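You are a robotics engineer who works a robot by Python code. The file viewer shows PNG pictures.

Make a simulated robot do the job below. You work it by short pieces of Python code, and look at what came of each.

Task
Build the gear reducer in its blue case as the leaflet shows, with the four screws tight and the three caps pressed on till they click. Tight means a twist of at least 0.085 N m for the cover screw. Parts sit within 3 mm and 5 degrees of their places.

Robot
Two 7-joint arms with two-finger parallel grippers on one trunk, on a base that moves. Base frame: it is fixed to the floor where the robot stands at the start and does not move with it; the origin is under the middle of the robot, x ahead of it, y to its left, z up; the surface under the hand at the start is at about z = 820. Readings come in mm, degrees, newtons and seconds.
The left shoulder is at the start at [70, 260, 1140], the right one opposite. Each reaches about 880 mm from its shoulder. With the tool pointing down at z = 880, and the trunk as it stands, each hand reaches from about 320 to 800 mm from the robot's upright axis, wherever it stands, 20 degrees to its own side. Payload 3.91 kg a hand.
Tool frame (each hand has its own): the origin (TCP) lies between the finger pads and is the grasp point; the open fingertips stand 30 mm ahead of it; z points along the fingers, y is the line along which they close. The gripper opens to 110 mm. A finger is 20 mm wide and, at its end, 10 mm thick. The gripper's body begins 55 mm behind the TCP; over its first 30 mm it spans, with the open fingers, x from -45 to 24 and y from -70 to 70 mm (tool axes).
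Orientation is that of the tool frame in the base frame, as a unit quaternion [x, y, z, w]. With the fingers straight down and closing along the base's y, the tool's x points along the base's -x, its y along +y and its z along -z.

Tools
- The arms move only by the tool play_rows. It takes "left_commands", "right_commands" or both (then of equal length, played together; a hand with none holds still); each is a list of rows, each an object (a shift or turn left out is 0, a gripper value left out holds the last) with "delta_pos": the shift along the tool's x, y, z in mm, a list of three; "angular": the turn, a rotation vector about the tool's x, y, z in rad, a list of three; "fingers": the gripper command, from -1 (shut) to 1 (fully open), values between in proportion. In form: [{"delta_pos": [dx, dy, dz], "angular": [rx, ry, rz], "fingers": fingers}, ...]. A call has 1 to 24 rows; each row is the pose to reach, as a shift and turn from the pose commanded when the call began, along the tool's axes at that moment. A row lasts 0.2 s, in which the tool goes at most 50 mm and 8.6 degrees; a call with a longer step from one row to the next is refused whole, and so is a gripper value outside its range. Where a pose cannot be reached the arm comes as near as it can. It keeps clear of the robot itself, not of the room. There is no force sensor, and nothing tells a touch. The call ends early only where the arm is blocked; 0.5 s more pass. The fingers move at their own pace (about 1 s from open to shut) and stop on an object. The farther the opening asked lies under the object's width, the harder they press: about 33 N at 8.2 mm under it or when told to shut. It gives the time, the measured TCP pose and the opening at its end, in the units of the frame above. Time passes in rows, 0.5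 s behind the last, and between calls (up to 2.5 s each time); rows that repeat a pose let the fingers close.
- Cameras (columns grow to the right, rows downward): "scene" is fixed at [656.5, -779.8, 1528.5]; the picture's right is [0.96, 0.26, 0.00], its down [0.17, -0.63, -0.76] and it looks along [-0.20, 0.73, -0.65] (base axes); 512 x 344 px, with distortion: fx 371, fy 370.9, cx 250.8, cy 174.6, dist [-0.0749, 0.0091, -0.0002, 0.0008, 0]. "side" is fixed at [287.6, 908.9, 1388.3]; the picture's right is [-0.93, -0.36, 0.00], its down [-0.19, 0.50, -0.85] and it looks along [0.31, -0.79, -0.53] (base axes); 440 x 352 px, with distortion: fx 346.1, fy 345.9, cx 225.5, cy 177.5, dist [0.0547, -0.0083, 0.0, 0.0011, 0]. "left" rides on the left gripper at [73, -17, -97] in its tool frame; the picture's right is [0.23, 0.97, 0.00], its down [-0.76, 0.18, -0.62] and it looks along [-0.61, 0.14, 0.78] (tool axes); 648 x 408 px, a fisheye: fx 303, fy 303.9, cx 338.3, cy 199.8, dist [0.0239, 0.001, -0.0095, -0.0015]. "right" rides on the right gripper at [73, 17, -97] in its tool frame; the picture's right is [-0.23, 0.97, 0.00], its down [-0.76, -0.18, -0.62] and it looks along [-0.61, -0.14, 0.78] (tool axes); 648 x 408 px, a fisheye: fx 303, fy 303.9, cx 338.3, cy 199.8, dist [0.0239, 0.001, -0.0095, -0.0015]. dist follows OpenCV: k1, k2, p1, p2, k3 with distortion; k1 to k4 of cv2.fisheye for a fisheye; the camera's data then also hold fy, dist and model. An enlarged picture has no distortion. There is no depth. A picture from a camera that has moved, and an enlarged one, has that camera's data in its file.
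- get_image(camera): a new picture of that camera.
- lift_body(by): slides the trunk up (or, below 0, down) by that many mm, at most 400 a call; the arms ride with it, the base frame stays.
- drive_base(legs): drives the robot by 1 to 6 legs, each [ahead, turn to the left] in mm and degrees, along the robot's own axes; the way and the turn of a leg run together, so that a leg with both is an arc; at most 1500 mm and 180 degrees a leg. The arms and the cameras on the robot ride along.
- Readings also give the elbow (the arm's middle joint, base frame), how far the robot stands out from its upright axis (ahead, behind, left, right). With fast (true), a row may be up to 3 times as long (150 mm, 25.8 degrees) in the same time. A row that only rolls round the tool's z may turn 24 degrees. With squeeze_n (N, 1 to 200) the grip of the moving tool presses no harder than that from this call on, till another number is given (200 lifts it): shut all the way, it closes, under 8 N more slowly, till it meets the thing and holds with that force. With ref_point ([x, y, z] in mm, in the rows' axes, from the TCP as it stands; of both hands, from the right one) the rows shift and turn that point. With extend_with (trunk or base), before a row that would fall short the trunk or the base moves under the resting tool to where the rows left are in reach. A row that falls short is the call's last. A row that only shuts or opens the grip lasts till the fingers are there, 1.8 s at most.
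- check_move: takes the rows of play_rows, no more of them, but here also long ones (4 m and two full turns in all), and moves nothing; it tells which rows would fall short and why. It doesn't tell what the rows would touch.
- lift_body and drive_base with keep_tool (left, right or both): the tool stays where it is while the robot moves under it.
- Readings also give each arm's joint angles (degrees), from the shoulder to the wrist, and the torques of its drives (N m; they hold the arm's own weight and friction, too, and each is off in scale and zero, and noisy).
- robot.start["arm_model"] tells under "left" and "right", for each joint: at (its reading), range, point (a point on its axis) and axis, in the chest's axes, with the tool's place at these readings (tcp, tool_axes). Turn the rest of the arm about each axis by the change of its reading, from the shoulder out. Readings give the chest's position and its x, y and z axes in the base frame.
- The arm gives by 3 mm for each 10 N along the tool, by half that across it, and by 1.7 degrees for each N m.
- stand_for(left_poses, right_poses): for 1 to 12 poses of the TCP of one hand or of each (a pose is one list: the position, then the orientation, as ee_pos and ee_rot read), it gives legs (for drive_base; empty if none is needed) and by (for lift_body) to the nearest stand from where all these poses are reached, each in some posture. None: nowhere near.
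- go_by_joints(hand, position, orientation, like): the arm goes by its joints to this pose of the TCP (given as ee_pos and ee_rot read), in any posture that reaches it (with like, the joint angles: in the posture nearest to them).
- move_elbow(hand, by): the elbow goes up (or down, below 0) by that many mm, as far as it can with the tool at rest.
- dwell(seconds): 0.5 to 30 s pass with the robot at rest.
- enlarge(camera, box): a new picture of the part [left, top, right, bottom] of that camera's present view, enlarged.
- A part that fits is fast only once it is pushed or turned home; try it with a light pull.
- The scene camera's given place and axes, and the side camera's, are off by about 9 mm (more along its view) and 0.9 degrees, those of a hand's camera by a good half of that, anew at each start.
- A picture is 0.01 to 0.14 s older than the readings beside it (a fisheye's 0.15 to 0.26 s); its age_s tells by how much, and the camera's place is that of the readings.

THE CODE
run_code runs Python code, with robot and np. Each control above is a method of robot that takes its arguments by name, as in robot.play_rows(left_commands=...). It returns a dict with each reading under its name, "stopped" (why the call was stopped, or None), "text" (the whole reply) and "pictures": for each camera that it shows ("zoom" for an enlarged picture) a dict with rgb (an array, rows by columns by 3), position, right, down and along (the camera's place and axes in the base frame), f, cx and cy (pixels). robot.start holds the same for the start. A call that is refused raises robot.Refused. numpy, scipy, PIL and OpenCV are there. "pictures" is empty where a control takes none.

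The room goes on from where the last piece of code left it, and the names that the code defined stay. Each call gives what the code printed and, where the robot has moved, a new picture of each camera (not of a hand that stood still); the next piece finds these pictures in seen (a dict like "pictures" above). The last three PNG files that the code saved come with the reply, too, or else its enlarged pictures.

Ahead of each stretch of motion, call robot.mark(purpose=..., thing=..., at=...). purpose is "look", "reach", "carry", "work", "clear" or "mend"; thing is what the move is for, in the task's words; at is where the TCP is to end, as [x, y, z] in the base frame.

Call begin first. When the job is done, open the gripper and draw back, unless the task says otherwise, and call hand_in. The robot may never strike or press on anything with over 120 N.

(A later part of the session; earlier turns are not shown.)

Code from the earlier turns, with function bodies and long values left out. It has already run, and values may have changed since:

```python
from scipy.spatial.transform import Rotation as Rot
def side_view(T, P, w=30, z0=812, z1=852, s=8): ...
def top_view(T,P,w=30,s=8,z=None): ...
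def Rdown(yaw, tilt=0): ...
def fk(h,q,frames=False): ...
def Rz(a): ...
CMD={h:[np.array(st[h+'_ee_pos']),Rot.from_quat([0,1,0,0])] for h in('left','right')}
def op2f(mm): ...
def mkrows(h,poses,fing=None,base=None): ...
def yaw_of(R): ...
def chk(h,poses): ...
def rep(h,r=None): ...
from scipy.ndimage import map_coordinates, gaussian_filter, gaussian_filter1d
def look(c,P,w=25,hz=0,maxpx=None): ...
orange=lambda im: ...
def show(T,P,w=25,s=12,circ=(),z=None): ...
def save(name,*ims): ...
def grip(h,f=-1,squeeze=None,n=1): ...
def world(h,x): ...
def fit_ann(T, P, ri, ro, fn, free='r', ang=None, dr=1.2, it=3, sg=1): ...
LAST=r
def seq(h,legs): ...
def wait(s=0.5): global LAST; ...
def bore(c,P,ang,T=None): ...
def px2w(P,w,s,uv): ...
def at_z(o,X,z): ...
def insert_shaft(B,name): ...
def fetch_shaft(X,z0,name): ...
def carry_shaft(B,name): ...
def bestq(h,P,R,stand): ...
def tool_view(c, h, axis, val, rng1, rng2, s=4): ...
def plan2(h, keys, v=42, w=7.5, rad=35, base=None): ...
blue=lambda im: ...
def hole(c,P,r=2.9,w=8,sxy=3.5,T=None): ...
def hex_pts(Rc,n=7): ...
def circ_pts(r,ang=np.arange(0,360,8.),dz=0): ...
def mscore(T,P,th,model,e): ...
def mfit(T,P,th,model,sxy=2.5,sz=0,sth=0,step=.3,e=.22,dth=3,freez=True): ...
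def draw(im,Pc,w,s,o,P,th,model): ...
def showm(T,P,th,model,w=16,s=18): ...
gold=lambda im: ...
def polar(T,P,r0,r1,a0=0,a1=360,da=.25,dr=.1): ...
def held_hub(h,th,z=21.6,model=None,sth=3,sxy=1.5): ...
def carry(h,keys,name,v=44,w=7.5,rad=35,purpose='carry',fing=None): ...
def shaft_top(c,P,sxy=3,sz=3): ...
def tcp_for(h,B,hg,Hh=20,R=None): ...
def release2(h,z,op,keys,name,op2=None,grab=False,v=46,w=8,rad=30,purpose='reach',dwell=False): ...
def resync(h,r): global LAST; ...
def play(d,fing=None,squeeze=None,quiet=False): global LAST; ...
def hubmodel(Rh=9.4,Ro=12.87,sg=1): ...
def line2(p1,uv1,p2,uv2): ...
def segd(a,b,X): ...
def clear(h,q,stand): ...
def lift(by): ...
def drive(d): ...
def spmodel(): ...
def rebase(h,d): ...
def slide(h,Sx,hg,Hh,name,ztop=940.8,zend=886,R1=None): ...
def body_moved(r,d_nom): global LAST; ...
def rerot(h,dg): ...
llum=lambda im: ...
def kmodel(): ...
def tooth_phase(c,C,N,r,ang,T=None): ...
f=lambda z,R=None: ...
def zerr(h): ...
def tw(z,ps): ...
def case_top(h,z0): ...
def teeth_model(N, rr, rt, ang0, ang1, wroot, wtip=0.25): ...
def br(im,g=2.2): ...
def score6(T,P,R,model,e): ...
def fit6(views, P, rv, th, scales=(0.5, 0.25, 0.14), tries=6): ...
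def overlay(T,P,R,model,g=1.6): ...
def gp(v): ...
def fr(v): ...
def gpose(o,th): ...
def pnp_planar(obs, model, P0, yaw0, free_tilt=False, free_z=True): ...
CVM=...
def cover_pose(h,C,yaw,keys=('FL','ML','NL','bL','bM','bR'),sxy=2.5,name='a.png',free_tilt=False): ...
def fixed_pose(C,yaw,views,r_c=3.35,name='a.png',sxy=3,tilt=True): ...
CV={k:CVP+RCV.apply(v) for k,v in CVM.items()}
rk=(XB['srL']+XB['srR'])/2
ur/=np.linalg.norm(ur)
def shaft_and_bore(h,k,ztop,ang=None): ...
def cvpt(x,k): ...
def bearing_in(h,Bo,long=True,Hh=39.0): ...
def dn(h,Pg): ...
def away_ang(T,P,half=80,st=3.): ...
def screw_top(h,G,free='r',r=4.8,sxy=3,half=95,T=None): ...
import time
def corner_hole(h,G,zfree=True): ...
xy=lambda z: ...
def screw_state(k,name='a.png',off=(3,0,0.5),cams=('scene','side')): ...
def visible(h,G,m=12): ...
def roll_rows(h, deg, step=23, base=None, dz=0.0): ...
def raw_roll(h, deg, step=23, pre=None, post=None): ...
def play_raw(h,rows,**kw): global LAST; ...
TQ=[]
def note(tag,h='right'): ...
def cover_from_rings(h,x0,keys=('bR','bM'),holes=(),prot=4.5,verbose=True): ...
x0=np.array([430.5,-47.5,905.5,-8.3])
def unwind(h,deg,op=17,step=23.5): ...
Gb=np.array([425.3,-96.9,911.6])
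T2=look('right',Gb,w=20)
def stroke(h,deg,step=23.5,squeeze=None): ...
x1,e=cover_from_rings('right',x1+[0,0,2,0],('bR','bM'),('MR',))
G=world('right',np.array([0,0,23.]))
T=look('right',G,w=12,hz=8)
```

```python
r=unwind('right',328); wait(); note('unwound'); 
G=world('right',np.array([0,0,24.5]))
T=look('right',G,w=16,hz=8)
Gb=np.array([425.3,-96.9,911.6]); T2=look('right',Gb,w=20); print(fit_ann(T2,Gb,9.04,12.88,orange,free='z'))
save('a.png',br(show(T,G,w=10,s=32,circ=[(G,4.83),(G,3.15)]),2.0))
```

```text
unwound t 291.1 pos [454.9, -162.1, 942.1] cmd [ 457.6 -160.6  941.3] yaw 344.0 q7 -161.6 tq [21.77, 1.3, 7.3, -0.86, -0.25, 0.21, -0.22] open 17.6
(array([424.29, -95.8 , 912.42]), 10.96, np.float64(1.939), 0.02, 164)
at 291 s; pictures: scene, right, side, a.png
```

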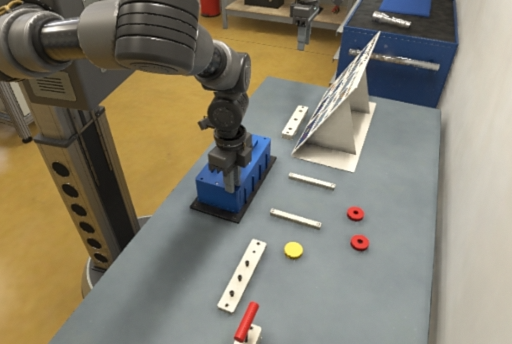

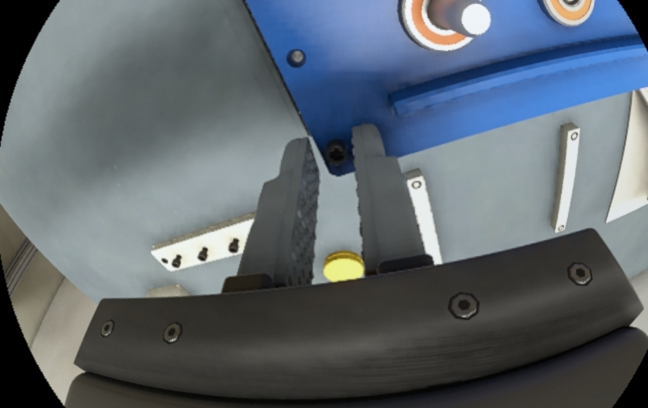

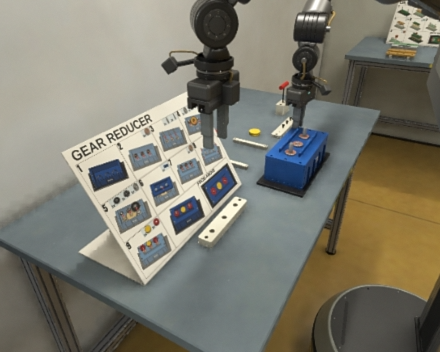

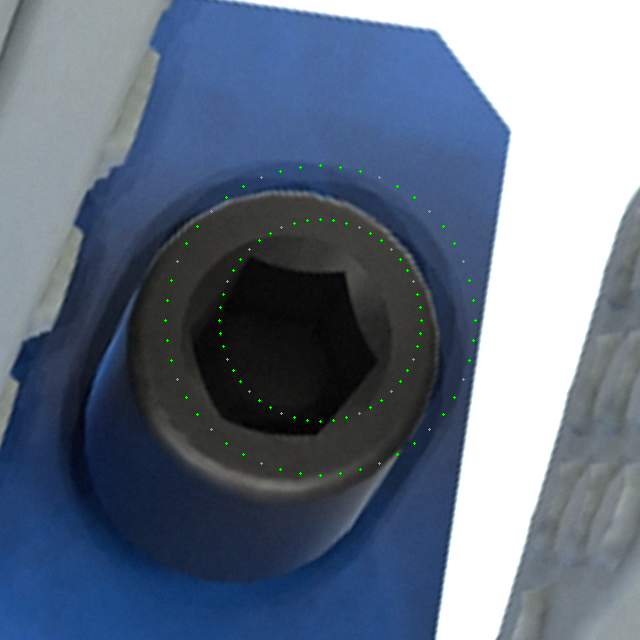

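```python
def unwind(h,deg,op=17,step=23.5,shift=None):
    rows=[{'delta_pos':[0,0,0],'angular':[0,0,0],'fingers':op2f(op)}]
    if shift is None: rows+=raw_roll(h,-deg,step)
    else:
        d=CMD[h][1].inv().apply(shift).tolist()
        n=int(np.ceil((deg-8)/step+0.5)); w=np.ones(n); w[-1]=0.5
        a=np.r_[8,8+np.cumsum(w)/w.sum()*(deg-8)]
        rows+=[{'delta_pos':d,'angular':[0,0,-float(np.radians(x))]} for x in a]
    return play_raw(h,rows)
r=stroke('right',329); note('turn3')
r=unwind('right',332,shift=[-0.4,0.4,-0.3]); note('unwound')
r=stroke('right',332); note('turn4')
r=unwind('right',332,shift=[0,0,-0.6]); wait(); note('unwound')
G=world('right',np.array([0,0,24.5]))
T=look('right',G,w=16,hz=8)
Gb=np.array([425.3,-96.9,911.6]); T2=look('right',Gb,w=20); print(fit_ann(T2,Gb,9.04,12.88,orange,free='z'))
save('a.png',br(show(T,G,w=10,s=32,circ=[(G,4.83),(G,3.15)]),2.0))
```

```text
turn3 t 295.2 pos [454.2, -161.5, 941.2] cmd [ 457.6 -160.6  941.3] yaw 15.0 q7 164.4 tq [22.94, 2.18, 8.0, -0.69, -0.94, -0.06, -0.22] open 8.9
unwound t 299.6 pos [454.3, -161.2, 939.7] cmd [ 457.2 -160.2  941. ] yaw 347.0 q7 -164.5 tq [22.36, 1.11, 6.87, -0.78, -0.23, 0.13, -0.24] open 16.5
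turn4 t 303.8 pos [454.5, -160.8, 939.4] cmd [ 457.2 -160.2  941. ] yaw 15.0 q7 164.1 tq [24.74, 2.32, 8.9, -0.88, -0.95, 0.04, -0.32] open 8.7
unwound t 308.6 pos [455.3, -160.7, 939.1] cmd [ 457.2 -160.2  940.4] yaw 347.0 q7 -165.1 tq [22.33, 1.13, 7.24, -0.75, -0.19, 0.23, -0.21] open 16.3
(array([424.42, -96.14, 913.42]), 10.96, np.float64(1.943), 0.02, 184)
at 309 s; pictures: scene, right, side, a.png
```

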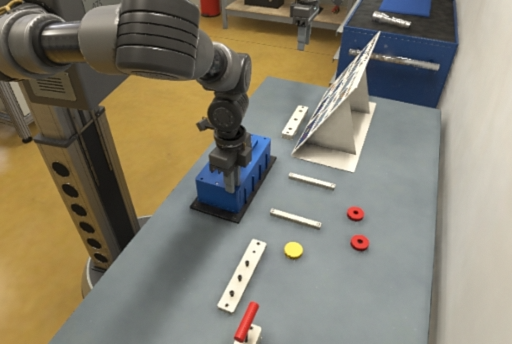

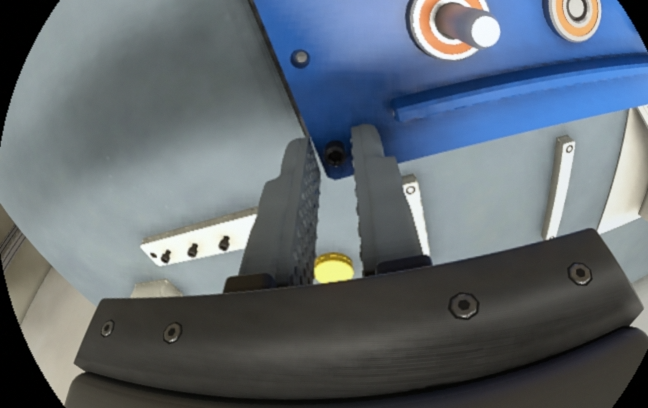

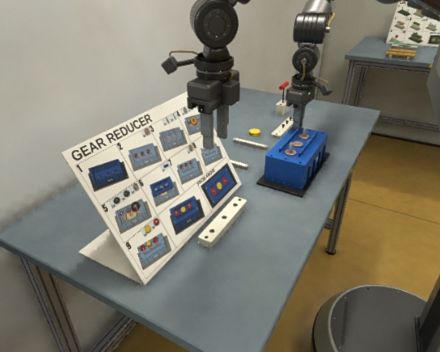

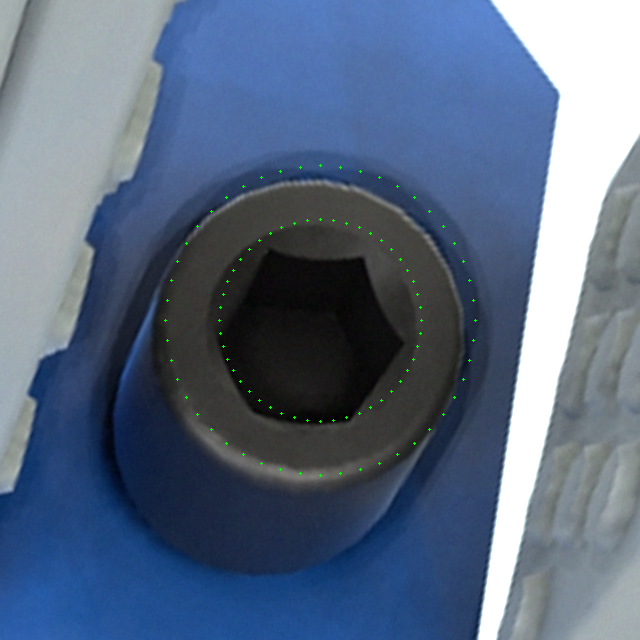

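```python
def hex_angle(h,G,T=None,sxy=1.6):
    # socket: dark hexagon (corner radius 2.9) inside a lighter countersink
    if T is None: T=look(h,G,w=12,hz=6)
    w=6.0; s=20; im=top_view(T,G,w=w,s=s).astype(float).mean(2); L_=np.log(gaussian_filter(im,1.0)+8)
    def val(X): return map_coordinates(L_,[(w-(X[:,0]))*s-0.5,(w-X[:,1])*s-0.5],order=1,mode='nearest')
    best=(-9,)
    tt=np.linspace(-0.42,0.42,7)
    for th in np.arange(0,60,2.):
        a=np.radians(th+30+60*np.arange(6)); n=np.c_[np.cos(a),np.sin(a)]; t=np.c_[-n[:,1],n[:,0]]
        E=(n[:,None]*2.51+t[:,None]*tt[None,:,None]*2.9).reshape(-1,2); N=np.repeat(n,7,0)
        for dx in np.arange(-sxy,sxy+.01,0.12):
            for dy in np.arange(-sxy,sxy+.01,0.12):
                c=np.array([dx,dy]); d=val(c+E+N*0.13)-val(c+E-N*0.13)
                sc=np.mean(np.sign(d)*np.sqrt(np.abs(d)))
                if sc>best[0]: best=(sc,th,dx,dy)
    return best,T
t0=time.time(); b0,_=hex_angle('right',G,T); print(b0,time.time()-t0)
P,R=CMD['right']
play({'right':[(P+[0,0,0.8],R)]},quiet=True) if False else None
rows=[{'delta_pos':[0,0,-0.8],'angular':[0,0,0]},{'delta_pos':[0,0,-0.8],'angular':[0,0,0],'fingers':-1}]+[dict(r_,delta_pos=[0,0,-0.8]) for r_ in raw_roll('right',332,23.5)]
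r=play_raw('right',rows); note('turn5'); wait(); note('turn5w')
G=world('right',np.array([0,0,25.])); b1,T=hex_angle('right',G); print(b1,'expected',(b0[1]-332)%60)
save('a.png',br(show(T,G,w=10,s=32,circ=[(G,4.83),(G,3.15)]),2.0))
```

```text
(np.float64(0.805424630775818), np.float64(26.0), np.float64(-0.6399999999999992), np.float64(0.3200000000000016)) 0.6222789287567139
turn5 t 312.8 pos [454.9, -160.6, 939.1] cmd [ 457.2 -160.2  941.2] yaw 15.0 q7 164.4 tq [25.4, 2.48, 8.88, -1.19, -1.03, -0.18, -0.18] open 8.7
turn5w t 313.3 pos [455.0, -160.6, 939.1] cmd [ 457.2 -160.2  941.2] yaw 15.0 q7 164.4 tq [25.29, 2.64, 9.15, -0.75, -1.0, -0.38, -0.29] open 8.7
(np.float64(0.8522102706294051), np.float64(0.0), np.float64(-0.399999999999999), np.float64(-0.0399999999999987)) expected 54.0
at 313 s; pictures: scene, right, side, a.png
```

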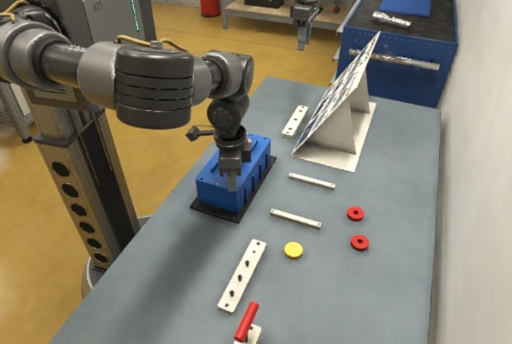

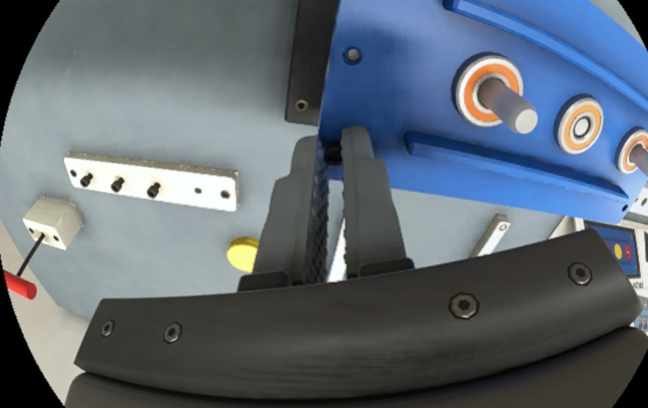

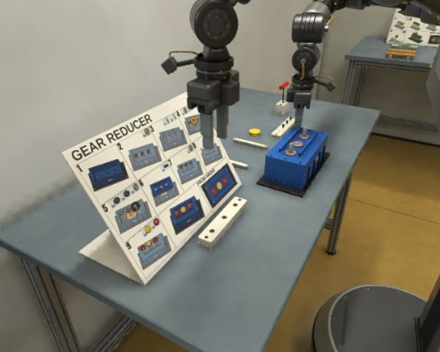

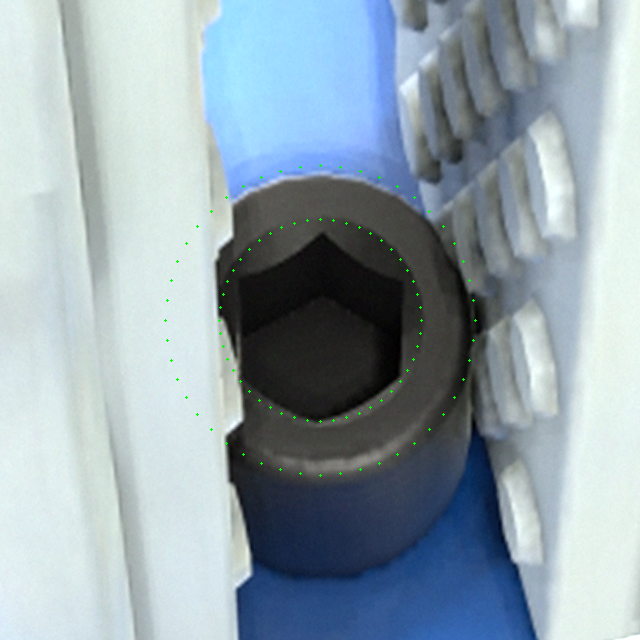

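```python
r=unwind('right',332); wait(); note('unwound')
G=world('right',np.array([0,0,26.])); b0,T=hex_angle('right',G); print(b0)
T2=look('right',Gb,w=20); print(fit_ann(T2,Gb,9.04,12.88,orange,free='z'))
im0=br(show(T,G,w=12,s=27,circ=[(G,4.83),(G,3.15)]),2.0)
r=stroke('right',130); note('turn6'); wait(); note('turn6w')
G=world('right',np.array([0,0,26.])); b1,T=hex_angle('right',G); print(b1,'expected',(b0[1]-130)%60)
save('a.png',im0,br(show(T,G,w=12,s=27,circ=[(G,4.83),(G,3.15)]),2.0))
ims=[]
for c in ('scene','side'):
    Tc=look(c,CV['FR']+[0,0,5],w=16,hz=12); ims.append(br(side_view(Tc,CV['FR'],w=20,z0=898,z1=925,s=20),1.5))
save('b.png',*ims)
```

```text
unwound t 318.1 pos [454.1, -160.7, 941.6] cmd [ 457.2 -160.2  941.2] yaw 347.0 q7 -164.9 tq [21.88, 0.97, 7.35, -0.91, -0.22, 0.22, -0.23] open 16.9
(np.float64(0.7207246271797318), np.float64(58.0), np.float64(-0.5199999999999991), np.float64(1.5200000000000027))
(array([425.08, -95.24, 912.12]), 10.96, np.float64(1.943), 0.02, 184)
turn6 t 320.5 pos [453.6, -161.2, 941.4] cmd [ 457.2 -160.2  941.2] yaw 217.0 q7 -36.3 tq [22.82, 0.5, 8.18, -1.41, -0.24, -0.31, -0.27] open 8.4
turn6w t 321.0 pos [453.7, -161.2, 941.4] cmd [ 457.2 -160.2  941.2] yaw 217.0 q7 -36.4 tq [23.82, 1.08, 8.31, -1.69, -0.21, -0.38, -0.31] open 8.4
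(np.float64(0.569347004512838), np.float64(38.0), np.float64(0.0800000000000014), np.float64(-0.1599999999999988)) expected 48.0
at 321 s; pictures: scene, right, side, a.png, b.png
```

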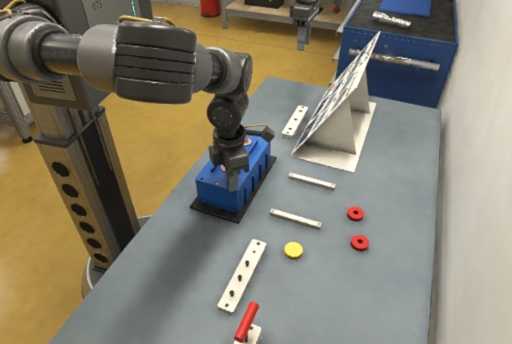

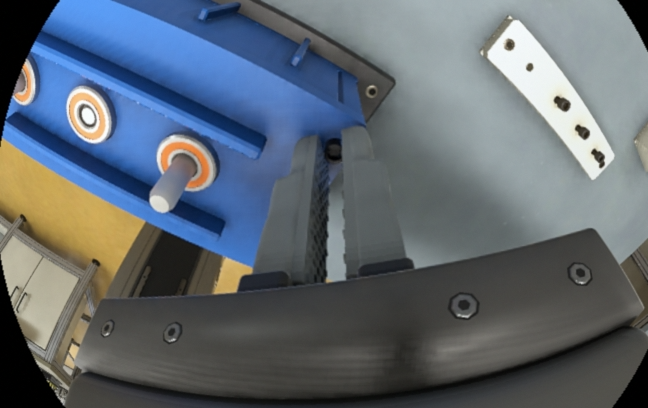

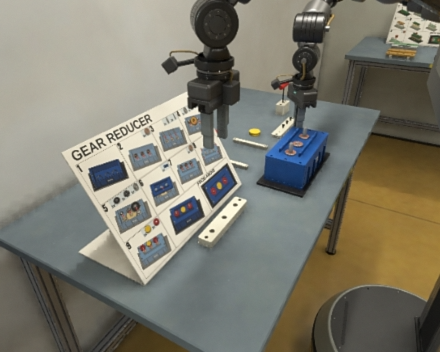

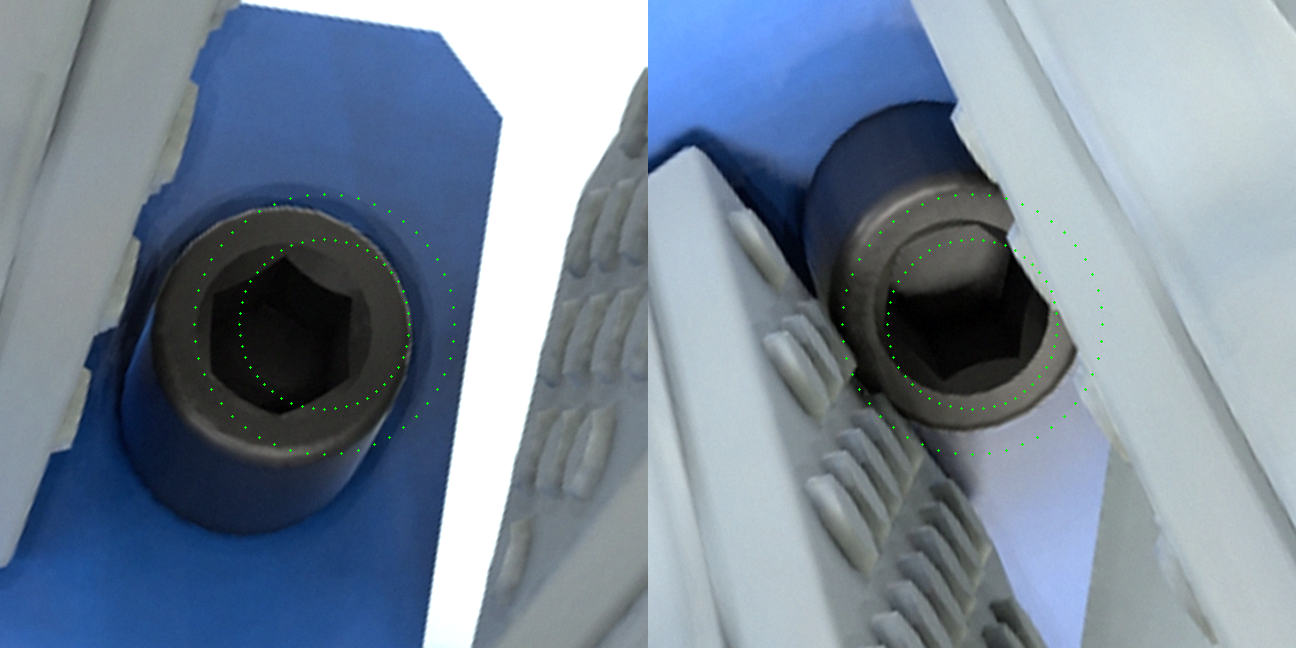

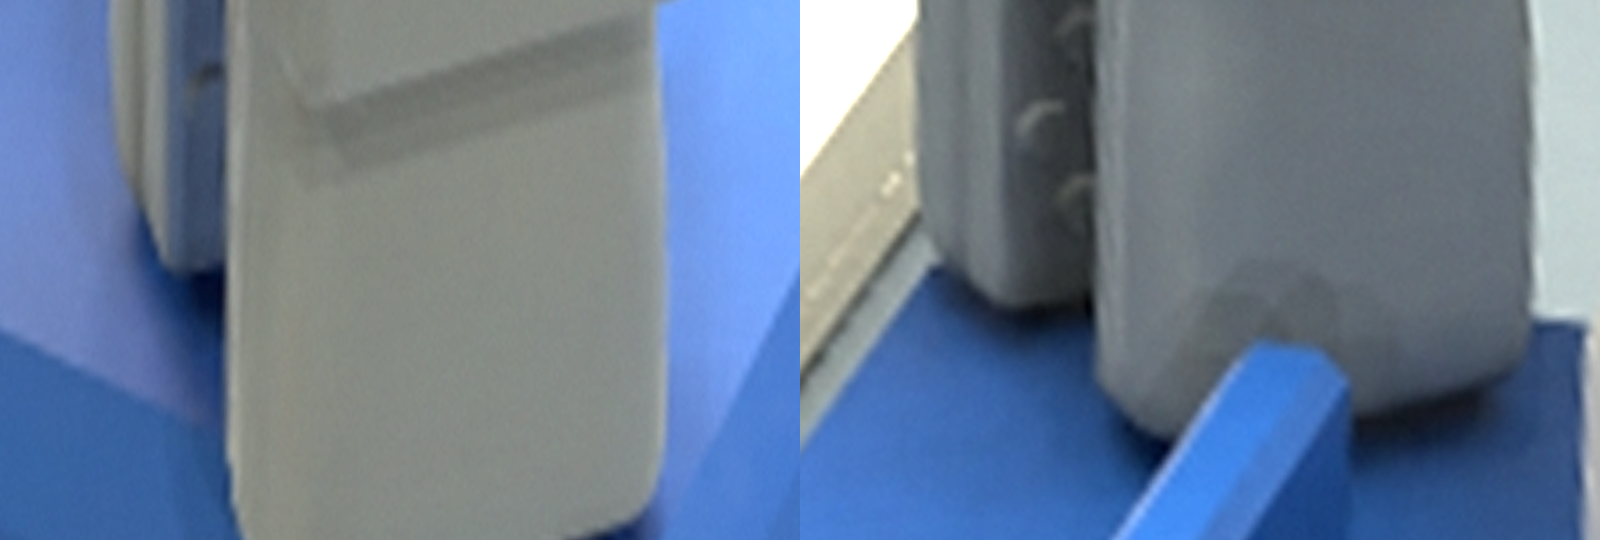

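```python
r=play_raw('right',raw_roll('right',200,23.5)); note('turn6b'); wait(); note('turn6bw')
G=world('right',np.array([0,0,26.])); b1,T=hex_angle('right',G); print(b1,'expected',(47-200)%60)
save('a.png',br(show(T,G,w=12,s=27,circ=[(G,4.83),(G,3.15)]),2.0))
rep('right')
```

```text
turn6b t 323.3 pos [453.8, -160.8, 941.8] cmd [ 457.2 -160.2  941.2] yaw 17.0 q7 162.2 tq [22.54, 2.11, 8.0, -0.77, -0.83, -0.18, -0.17] open 9.1
turn6bw t 323.8 pos [453.8, -160.9, 941.8] cmd [ 457.2 -160.2  941.2] yaw 17.0 q7 162.3 tq [23.17, 1.88, 7.54, -0.7, -0.97, 0.0, -0.27] open 9.1
(np.float64(0.8317645553316945), np.float64(54.0), np.float64(-0.399999999999999), np.float64(-0.0399999999999987)) expected 27
right t 323.8 pos [ 453.8 -160.9  941.8] err [-3.4 -0.8  0.6] rot err [0.11 0.02 0.02] open 9.1 q [95.2, 23.1, -109.4, 113.7, -72.2, -2.4, 162.3] chest [-2.9, 0.4, 1257.9]
at 324 s; pictures: scene, right, side, a.png
```

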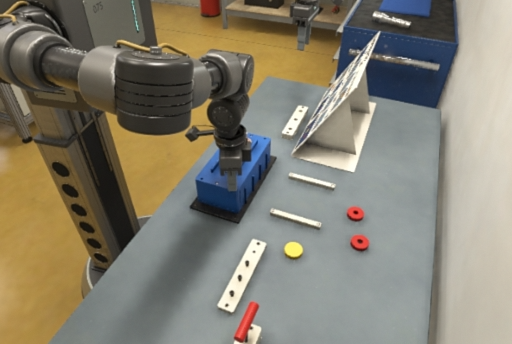

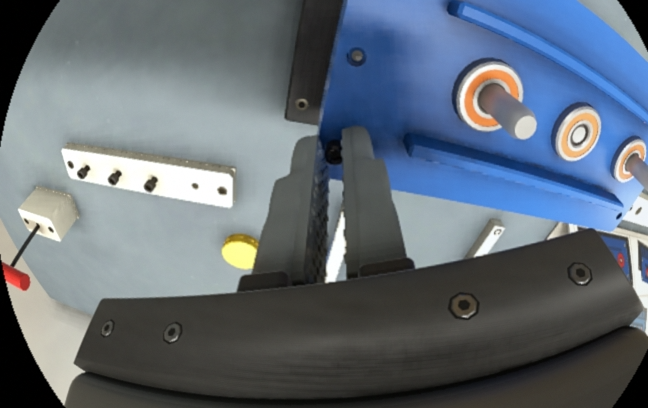

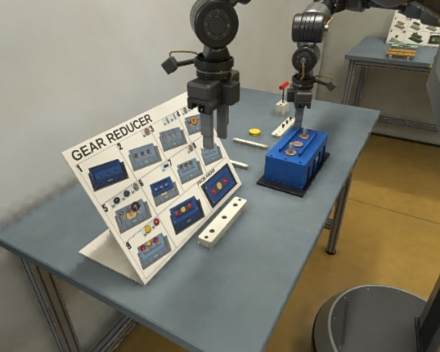

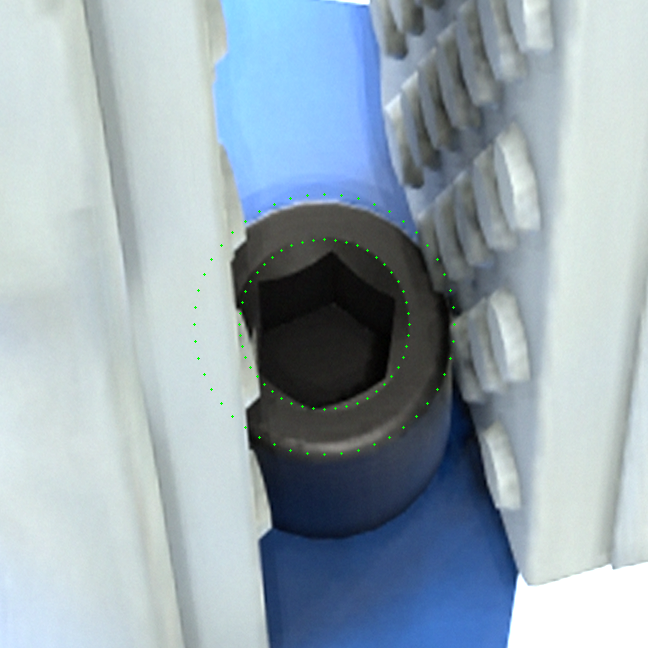

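```python
robot.mark(purpose='work',thing='tighten the screw',at=CMD['right'][0].tolist())
rows=[{'delta_pos':[0,0,0],'angular':[0,0,float(np.radians(a_))]} for a_ in (2,4,6)]
r=play_raw('right',rows); note('twist'); rep('right')
G=world('right',np.array([0,0,26.])); b2,T=hex_angle('right',G); print(b2)
r2=robot.get_image(camera='right'); print({k:v for k,v in r2.items() if 'torq' in k or k=='time_s'})
save('a.png',br(show(T,G,w=12,s=27,circ=[(G,4.83),(G,3.15)]),2.0))
print(TQ)
```

```text
twist t 324.8 pos [454.0, -160.8, 941.8] cmd [ 457.2 -160.2  941.2] yaw 11.0 q7 168.0 tq [22.69, 0.56, 8.22, -0.41, -0.35, 0.17, -0.22] open 8.6
right t 324.8 pos [ 454.  -160.8  941.8] err [-3.2 -0.7  0.6] rot err [0.1  0.13 0.36] open 8.6 q [94.9, 23.2, -108.8, 113.6, -72.7, -2.4, 168.0] chest [-1.6, -0.7, 1257.2]
(np.float64(0.8183098680140815), np.float64(52.0), np.float64(-0.399999999999999), np.float64(0.0800000000000014))
{}
[('turn1', 159.4, -0.25), ('turn1w', 159.4, -0.23), ('unwound', -161.8, -0.17), ('turn2', 162.7, -0.2), ('turn2w', 162.7, -0.3), ('unwound', -161.6, -0.22), ('turn3', 164.4, -0.22), ('unwound', -164.5, -0.24), ('turn4', 164.1, -0.32), ('unwound', -165.1, -0.21), ('turn5', 164.4, -0.18), ('turn5w', 164.4, -0.29), ('unwound', -164.9, -0.23), ('turn6', -36.3, -0.27), ('turn6w', -36.4, -0.31), ('turn6b', 162.2, -0.17), ('turn6bw', 162.3, -0.27), ('twist', 168.0, -0.22)]
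at 325 s; pictures: scene, right, side, a.png
```

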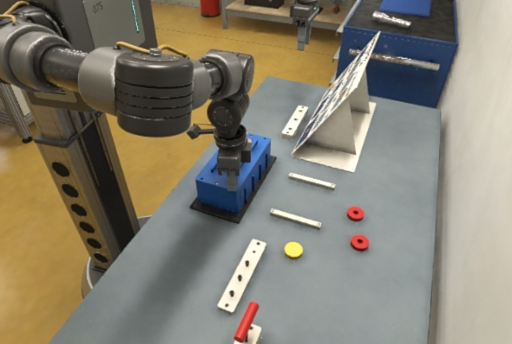

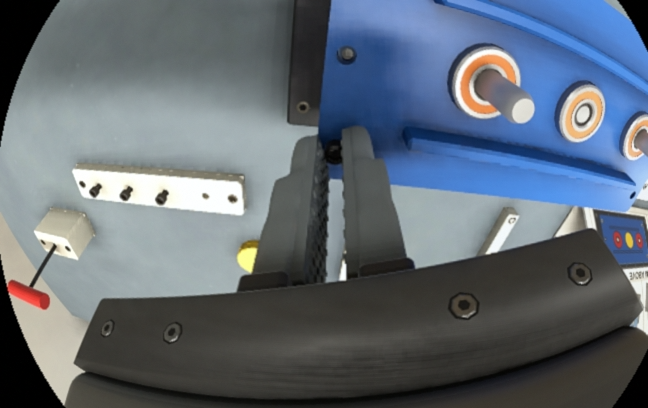

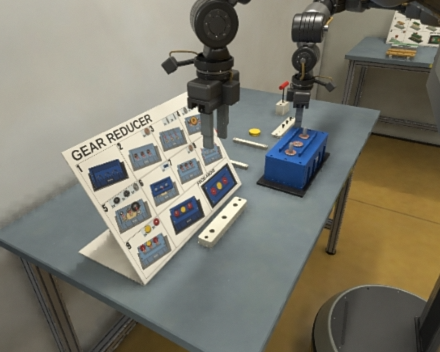

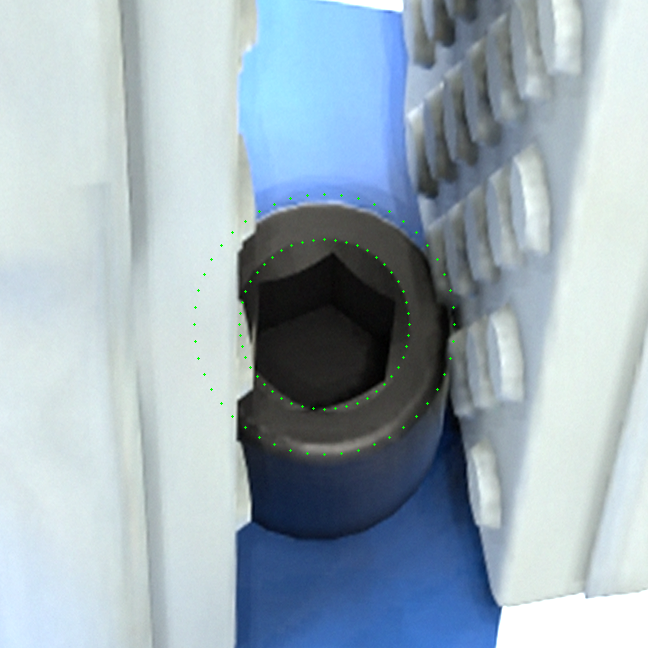

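```python
x1,e=cover_from_rings('right',np.array([432.3,-48.1,908.0,-8.35]),('bR','bM'),('MR',)); h0=CMD['right'][0][2]-x1[2]; print(np.round(x1,2),'TCP above cover',h0)
G=world('right',np.array([0,0,26.])); T0_=look('right',G,w=12,hz=6); im0=br(show(T0_,G,w=8,s=40,circ=[(G,4.83)]),2.0)
P,R=CMD['right']
robot.mark(purpose='work',thing='check the screw with a light pull',at=(P+[0,0,8]).tolist())
play({'right':seq('right',[(P+[0,0,8],2.7)])},quiet=True); wait(); note('pull')
x2,e=cover_from_rings('right',x1+[0,0,7,0],('bR','bM'),('MR',)); h1=CMD['right'][0][2]-x2[2]; print(np.round(x2,2),'TCP above cover',h1)
G=world('right',np.array([0,0,26.])); T=look('right',G,w=12,hz=6)
save('a.png',im0,br(show(T,G,w=8,s=40,circ=[(G,4.83)]),2.0))
```

```text
bR [425.97 -95.97 912.5 ] [425.88 -96.13 912.79] (0.021, 188)
bM [435.54 -37.17 912.5 ] [435.6  -36.98 912.33] (0.096, 240)
MR (array([ 416.4 , -153.84,  908.  ]), np.float64(3.882448199535374), 0.0021200480962066948, 104)
[433.76 -47.43 908.56  -9.31] TCP above cover 32.64161800084321
pull t 326.4 pos [455.0, -161.2, 942.7] cmd [ 457.2 -160.2  949.2] yaw 11.0 q7 168.1 tq [29.68, 2.31, 11.03, -0.58, -1.5, 0.06, -0.27] open 8.3
bR [425.03 -96.73 920.06] [425.09 -96.62 919.85] (0.021, 188)
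bM [433.85 -38.06 920.06] [433.99 -37.67 919.68] (0.095, 240)
MR (array([ 416.17, -154.4 ,  915.56]), np.float64(3.863059077743434), 0.004917784916314005, 107)
[432.4  -47.78 915.58  -8.64] TCP above cover 33.623025935387886
at 326 s; pictures: scene, side, a.png
```

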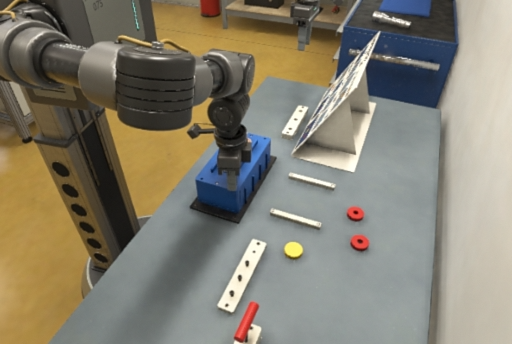

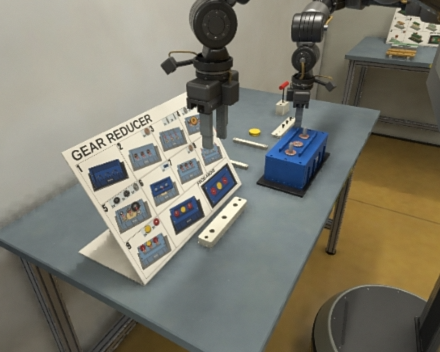

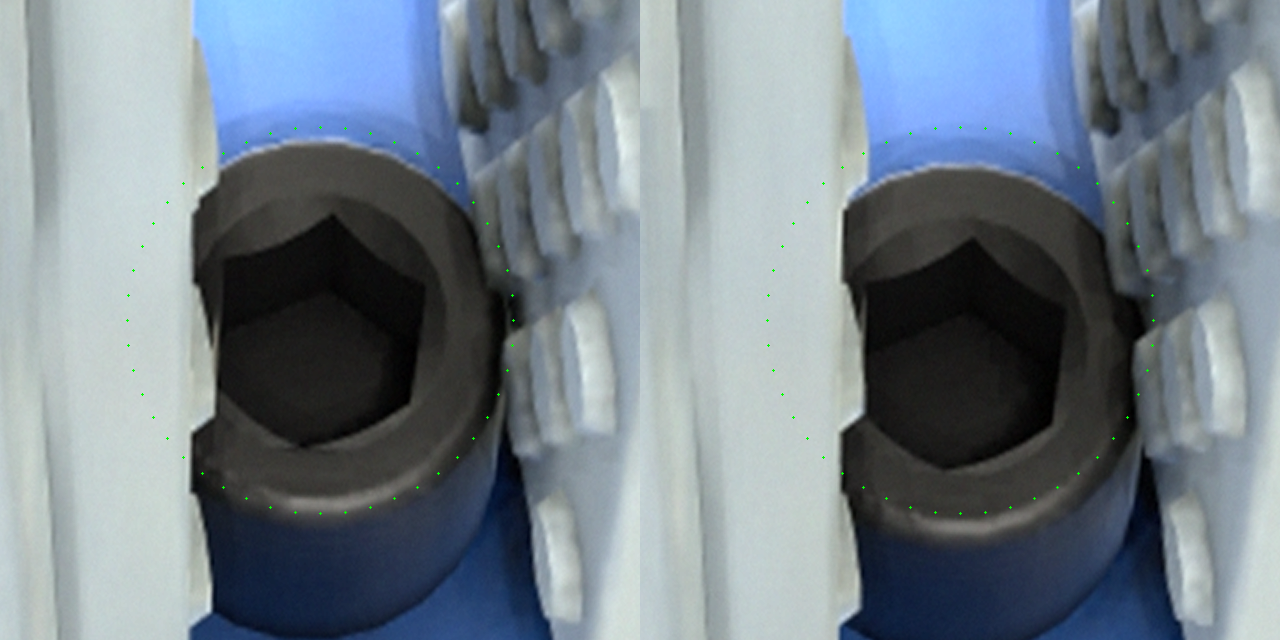

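```python
def jac(h,q):
    q=np.array(q,float); out=fk(h,q); P0_,R0_=np.array(out[0]),np.array(out[1]); J=np.zeros((6,7))
    for i in range(7):
        q2=q.copy(); q2[i]+=0.01; o2=fk(h,q2)
        J[:3,i]=(np.array(o2[0])-P0_)/np.radians(0.01)/1000
        J[3:,i]=Rot.from_matrix(np.array(o2[1])@R0_.T).as_rotvec()/np.radians(0.01)
    return J
J=jac('right',LAST['right_joint angles']); print(np.round(J,3))
dt=np.array(LAST['right_joint torques'])-np.array([22.69,0.56,8.22,-0.41,-0.35,0.17,-0.22])
F_,*_=np.linalg.lstsq(J[:3].T,dt,rcond=None); print(F_,np.round(dt-J[:3].T@F_,2))
W_,*_=np.linalg.lstsq(J.T,dt,rcond=None); print(W_)
J0=jac('right',[105.7, 18.0, -126.7, 114.9, -55.2, 1.0, -158.0])
dt0=np.array([19.99, 0.76, 5.25, -0.64, -0.61, -0.05, -0.21])-np.array([22.3, 1.3, 7.4, -0.82, -0.23, 0.2, -0.23])
print(np.linalg.lstsq(J0[:3].T,dt0,rcond=None)[0])
```

```text
[[ 0.32  0.1   0.12 -0.32  0.   -0.19 -0.  ]
 [ 0.   -0.35  0.33  0.04  0.27  0.    0.  ]
 [ 0.39  0.01  0.24  0.    0.    0.    0.  ]
 [ 0.    0.1   0.92  0.05  1.    0.01 -0.01]
 [-1.   -0.   -0.39  0.33 -0.01  1.    0.  ]
 [ 0.   -0.99  0.09  0.94 -0.05  0.   -1.  ]]
[ 0.25 -4.46 17.88] [ 0.03 -0.02 -0.05  0.05  0.03 -0.07 -0.05]
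[ 0.15 -4.61 17.74  0.04 -0.1   0.06]
[ 0.18 -0.91 -6.79]
at 326 s; pictures: none, as the robot has not moved
```

```python
P,R=CMD['right']
play({'right':seq('right',[(P+[0,0,3],1.5)])},quiet=True); wait(); note('pull2')
dt=np.array(LAST['right_joint torques'])-np.array([22.69,0.56,8.22,-0.41,-0.35,0.17,-0.22])
print(np.linalg.lstsq(J[:3].T,dt,rcond=None)[0])
x3,e=cover_from_rings('right',x2+[0,0,1.5,0],('bR','bM'),('MR',)); h2=CMD['right'][0][2]-x3[2]; print(np.round(x3,2),'TCP above cover',h2)
G=world('right',np.array([0,0,26.])); T=look('right',G,w=12,hz=6)
save('a.png',im0,br(show(T,G,w=8,s=40,circ=[(G,4.83)]),2.0))
```

```text
pull2 t 327.7 pos [454.2, -160.7, 951.1] cmd [ 457.2 -160.2  952.2] yaw 11.0 q7 168.4 tq [22.68, 0.32, 8.32, -0.41, -0.17, 0.16, -0.21] open 0.0
[ 0.08  0.59 -0.19]
bR [422.47 -99.93 921.58] [424.81 -95.62 912.76] (0.021, 188)
bM [434.93 -37.81 921.58] [434.64 -39.34 922.82] (0.179, 154)
MR (array([ 414.18, -153.66,  917.08]), np.float64(3.6054873047451226), 0.0021298508327634025, 102)
[432.47 -48.83 917.3  -10.16] TCP above cover 34.89652831624039
at 328 s; pictures: scene, right, side, a.png
```

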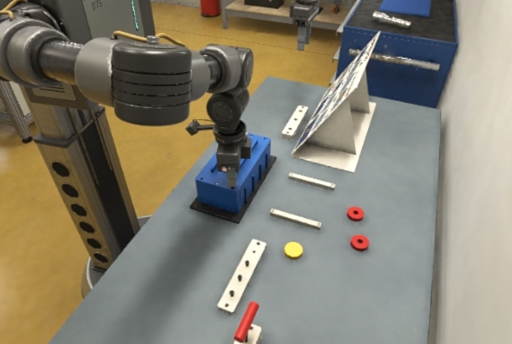

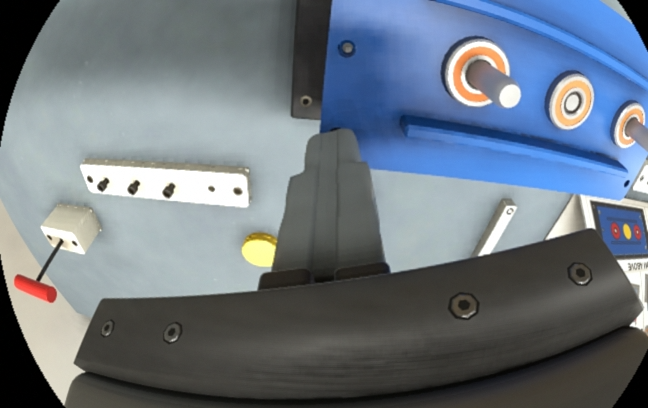

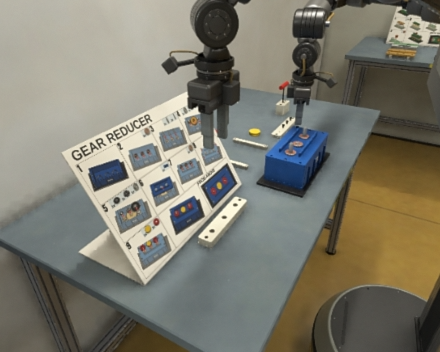

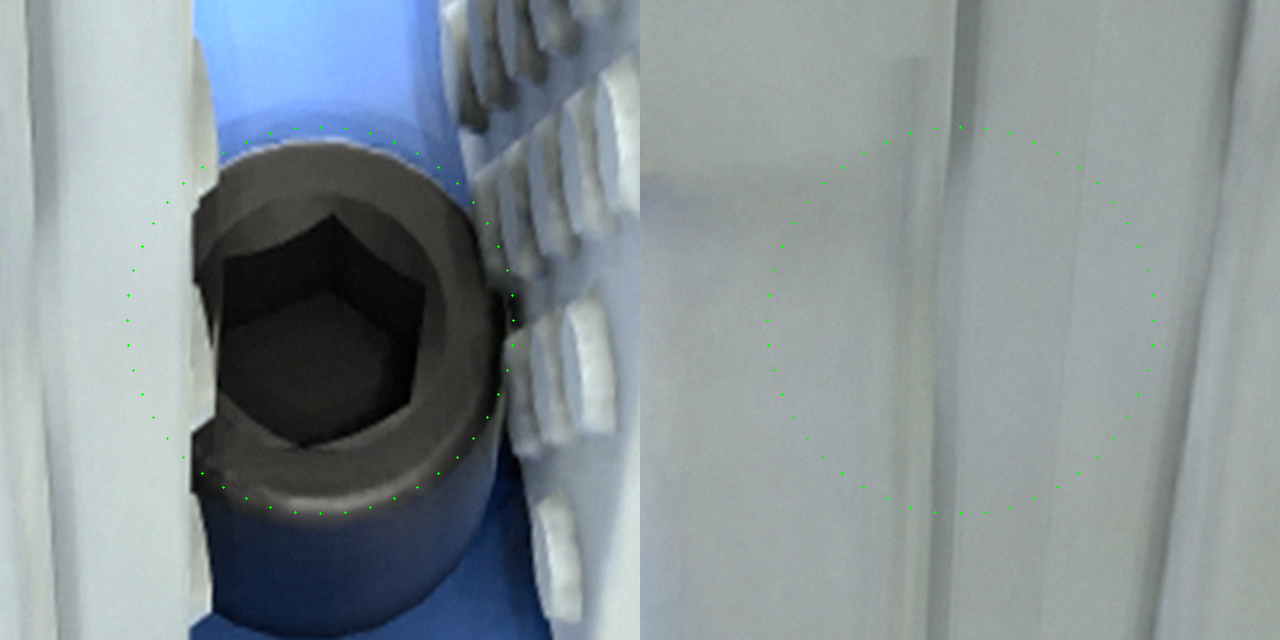

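```python
_mk0=mkrows if '_mk0' not in globals() else _mk0
def mkrows(h,poses,fing=None,base=None):
    rows=_mk0(h,poses,fing,base); prev=np.zeros(3)
    for r_ in rows:
        v=np.array(r_['angular'],float); n=np.linalg.norm(v)
        if n>1e-6:
            c=[v*(1+k*2*np.pi/n) for k in (0,-1,1)]; v=min(c,key=lambda u:np.linalg.norm(u-prev))
        r_['angular']=v.tolist(); prev=v
    return rows
def yawpath(h,pts,dyaw,n=None,v=40,w=8.3,rad=25,e=0.12,base=None):
    # straight-down tool: path through pts, yaw changing evenly by dyaw on the way
    P0_,R0_=base or CMD[h]
    p=plan2(h,[(np.array(q,float),R0_) for q in pts],v=4,rad=rad,base=(P0_,R0_))
    X=np.vstack([P0_]+[q[0] for q in p]); s=np.r_[0,np.cumsum(np.linalg.norm(np.diff(X,axis=0),axis=1))]
    for n in range(4,60):
        wv=np.minimum(1,np.minimum(np.arange(1,n+1),np.arange(n,0,-1)-0.6)/3.2); wv=np.cumsum(wv)/wv.sum()
        ww=np.ones(n); ww[0]=0.6; ww[-1]=0.5; ww=np.cumsum(ww)/ww.sum()
        if np.diff(np.r_[0,wv]).max()*s[-1]<=v and np.diff(np.r_[0,ww]).max()*abs(dyaw)<=w: break
    return [(np.array([np.interp(a*s[-1],s,X[:,i]) for i in range(3)]),Rot.from_euler('z',b*dyaw,degrees=True)*R0_) for a,b in zip(wv,ww)]
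SCR=[rk+ur*s_ for s_ in (60,20,-20,-60)]
for s_ in SCR: s_[2]=844.0
P,R=CMD['right']
Ps=SCR[1]+[2.0,0.6,0]; Ps[2]=892
p=yawpath('right',[P+[8,-20,14],Ps+[0,0,55],Ps],184,w=8.45,rad=35)
print(len(p),chk('right',p))
robot.mark(purpose='reach',thing='screw',at=Ps.tolist())
play({'right':p},{'right':[-1]*2+[op2f(22)]*(len(p)-2)},quiet=True); wait(); rep('right')
f_,T=screw_top('right',SCR[1]+[2,0.6,0],sxy=2.5); print(f_)
save('a.png',br(show(T,np.array(f_[0]),w=10,s=26,circ=[(np.array(f_[0]),f_[1])]),2.0))
ims=[]
for c in ('scene','side'):
    Tc=look(c,CV['FR']+[0,0,3],w=12,hz=8); ims.append(br(side_view(Tc,CV['FR'],w=12,z0=898,z1=922,s=22),1.5))
save('b.png',*ims)
```

```text
23 every row is in reach
right t 333.3 pos [ 532.5 -315.   891.3] err [-1.7 -1.4 -0.7] rot err [-0.11 -0.01  0.29] open 21.9 q [96.5, 35.4, -124.9, 93.9, -58.7, 3.1, -47.5] chest [-2.5, -0.4, 1258.0]
(array([ 531.8 , -314.39,  844.  ]), np.float64(4.86421227167057), 0.01851096404645647, 64)
at 333 s; pictures: scene, right, side, a.png, b.png
```

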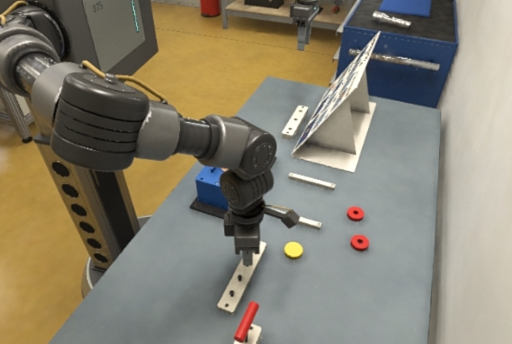

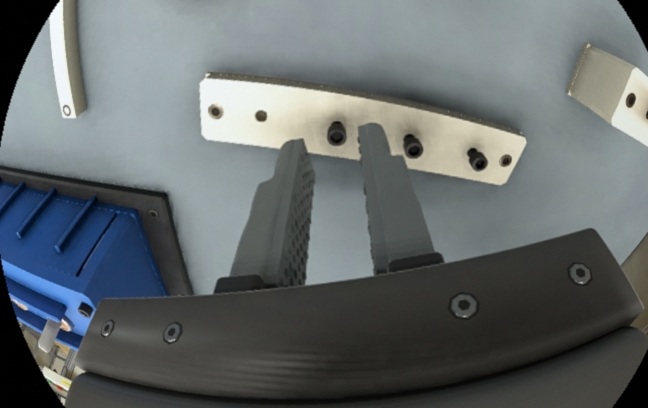

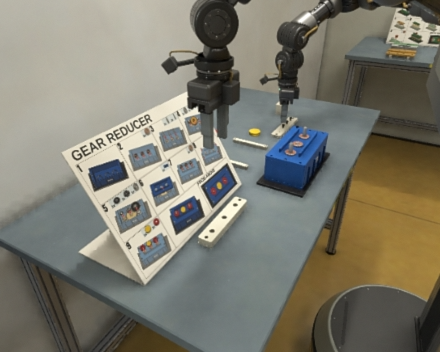

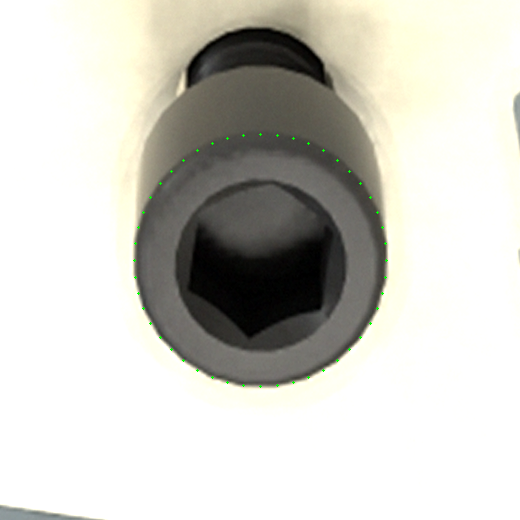

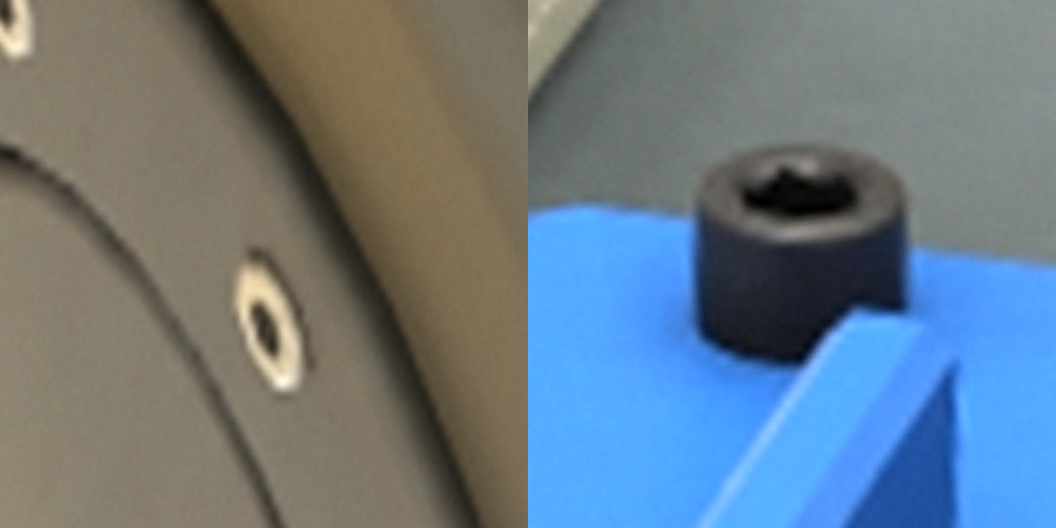

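```python
def pick_screw(f_,T):
    zt=844.0+(T[0]['position'][2]-844.0)*(1-4.83/f_[1]); zt=0.5*zt+0.5*(844.0-(LAST['right_ee_pos'][2]-CMD['right'][0][2]))
    X=at_z(T[0]['position'],np.array(f_[0]),zt); Pg=X+[0,0,26.0]; print('screw',np.round(X,2))
    robot.mark(purpose='reach',thing='screw',at=Pg.tolist())
    play({'right':dn('right',Pg)},{'right':[op2f(22)]+[op2f(18)]*4},quiet=True)
    grip('right',-1)
pick_screw(f_,T)
P,R=CMD['right']
Pt=CV['NL']+[3.0,0.5,0]; Pt[2]=964.5
print(bestq('right',Pt,Rdown(0),(0,0,0,1260)))
p=yawpath('right',[P+[0,0,75],np.array([470,-150,1005.]),np.array([412,40,1005.]),Pt+[0,0,22],Pt],165,w=8.45,v=42,rad=25)
print(len(p),chk('right',p))
for q in p: print(np.round(q[0]),round(yaw_of(q[1])%360))
```

```text
screw [ 532.22 -314.38  844.82]
right t 335.2 pos [ 530.6 -315.4  869.8] err [-1.6 -1.  -1. ] rot err [-0.11 -0.01  0.29] open 8.7 q [93.9, 35.2, -125.2, 92.4, -57.0, 1.8, -48.4] chest [-2.3, -0.2, 1258.0]
Traceback (most recent call last):
  File "code14", line 51, in sols
    o,Rc=chestf(stand); return ikall(h,Rc.T@(np.array(P)-o),Rc.T@R)
                               ~~~~~^^^^^^^^^^^^^^^^^^^^^^^^^^^^^^^
  File "code15", line 12, in ikall
    e=ev(Q6[None,:],A7[:,None])[0]; cand=[]
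      ~~^^^^^^^^^^^^^^^^^^^^^^^
  File "code15", line 9, in ev
    d=np.sqrt(x5**2+y6**2+z5**2); q4=np.interp(-d,-dg,q4g); sx,sz=sh_in_fore(q4)
                                                                  ~~~~~~~~~~^^^^
  File "code14", line 17, in sh_in_fore
    ax=c*a_[0]+s*a_[1]; az=-s*a_[0]+c*a_[1]
       ~^~~~~~
ValueError: operands could not be broadcast together with shapes (181,93) (3,)
at 335 s; pictures: scene, right, side
```

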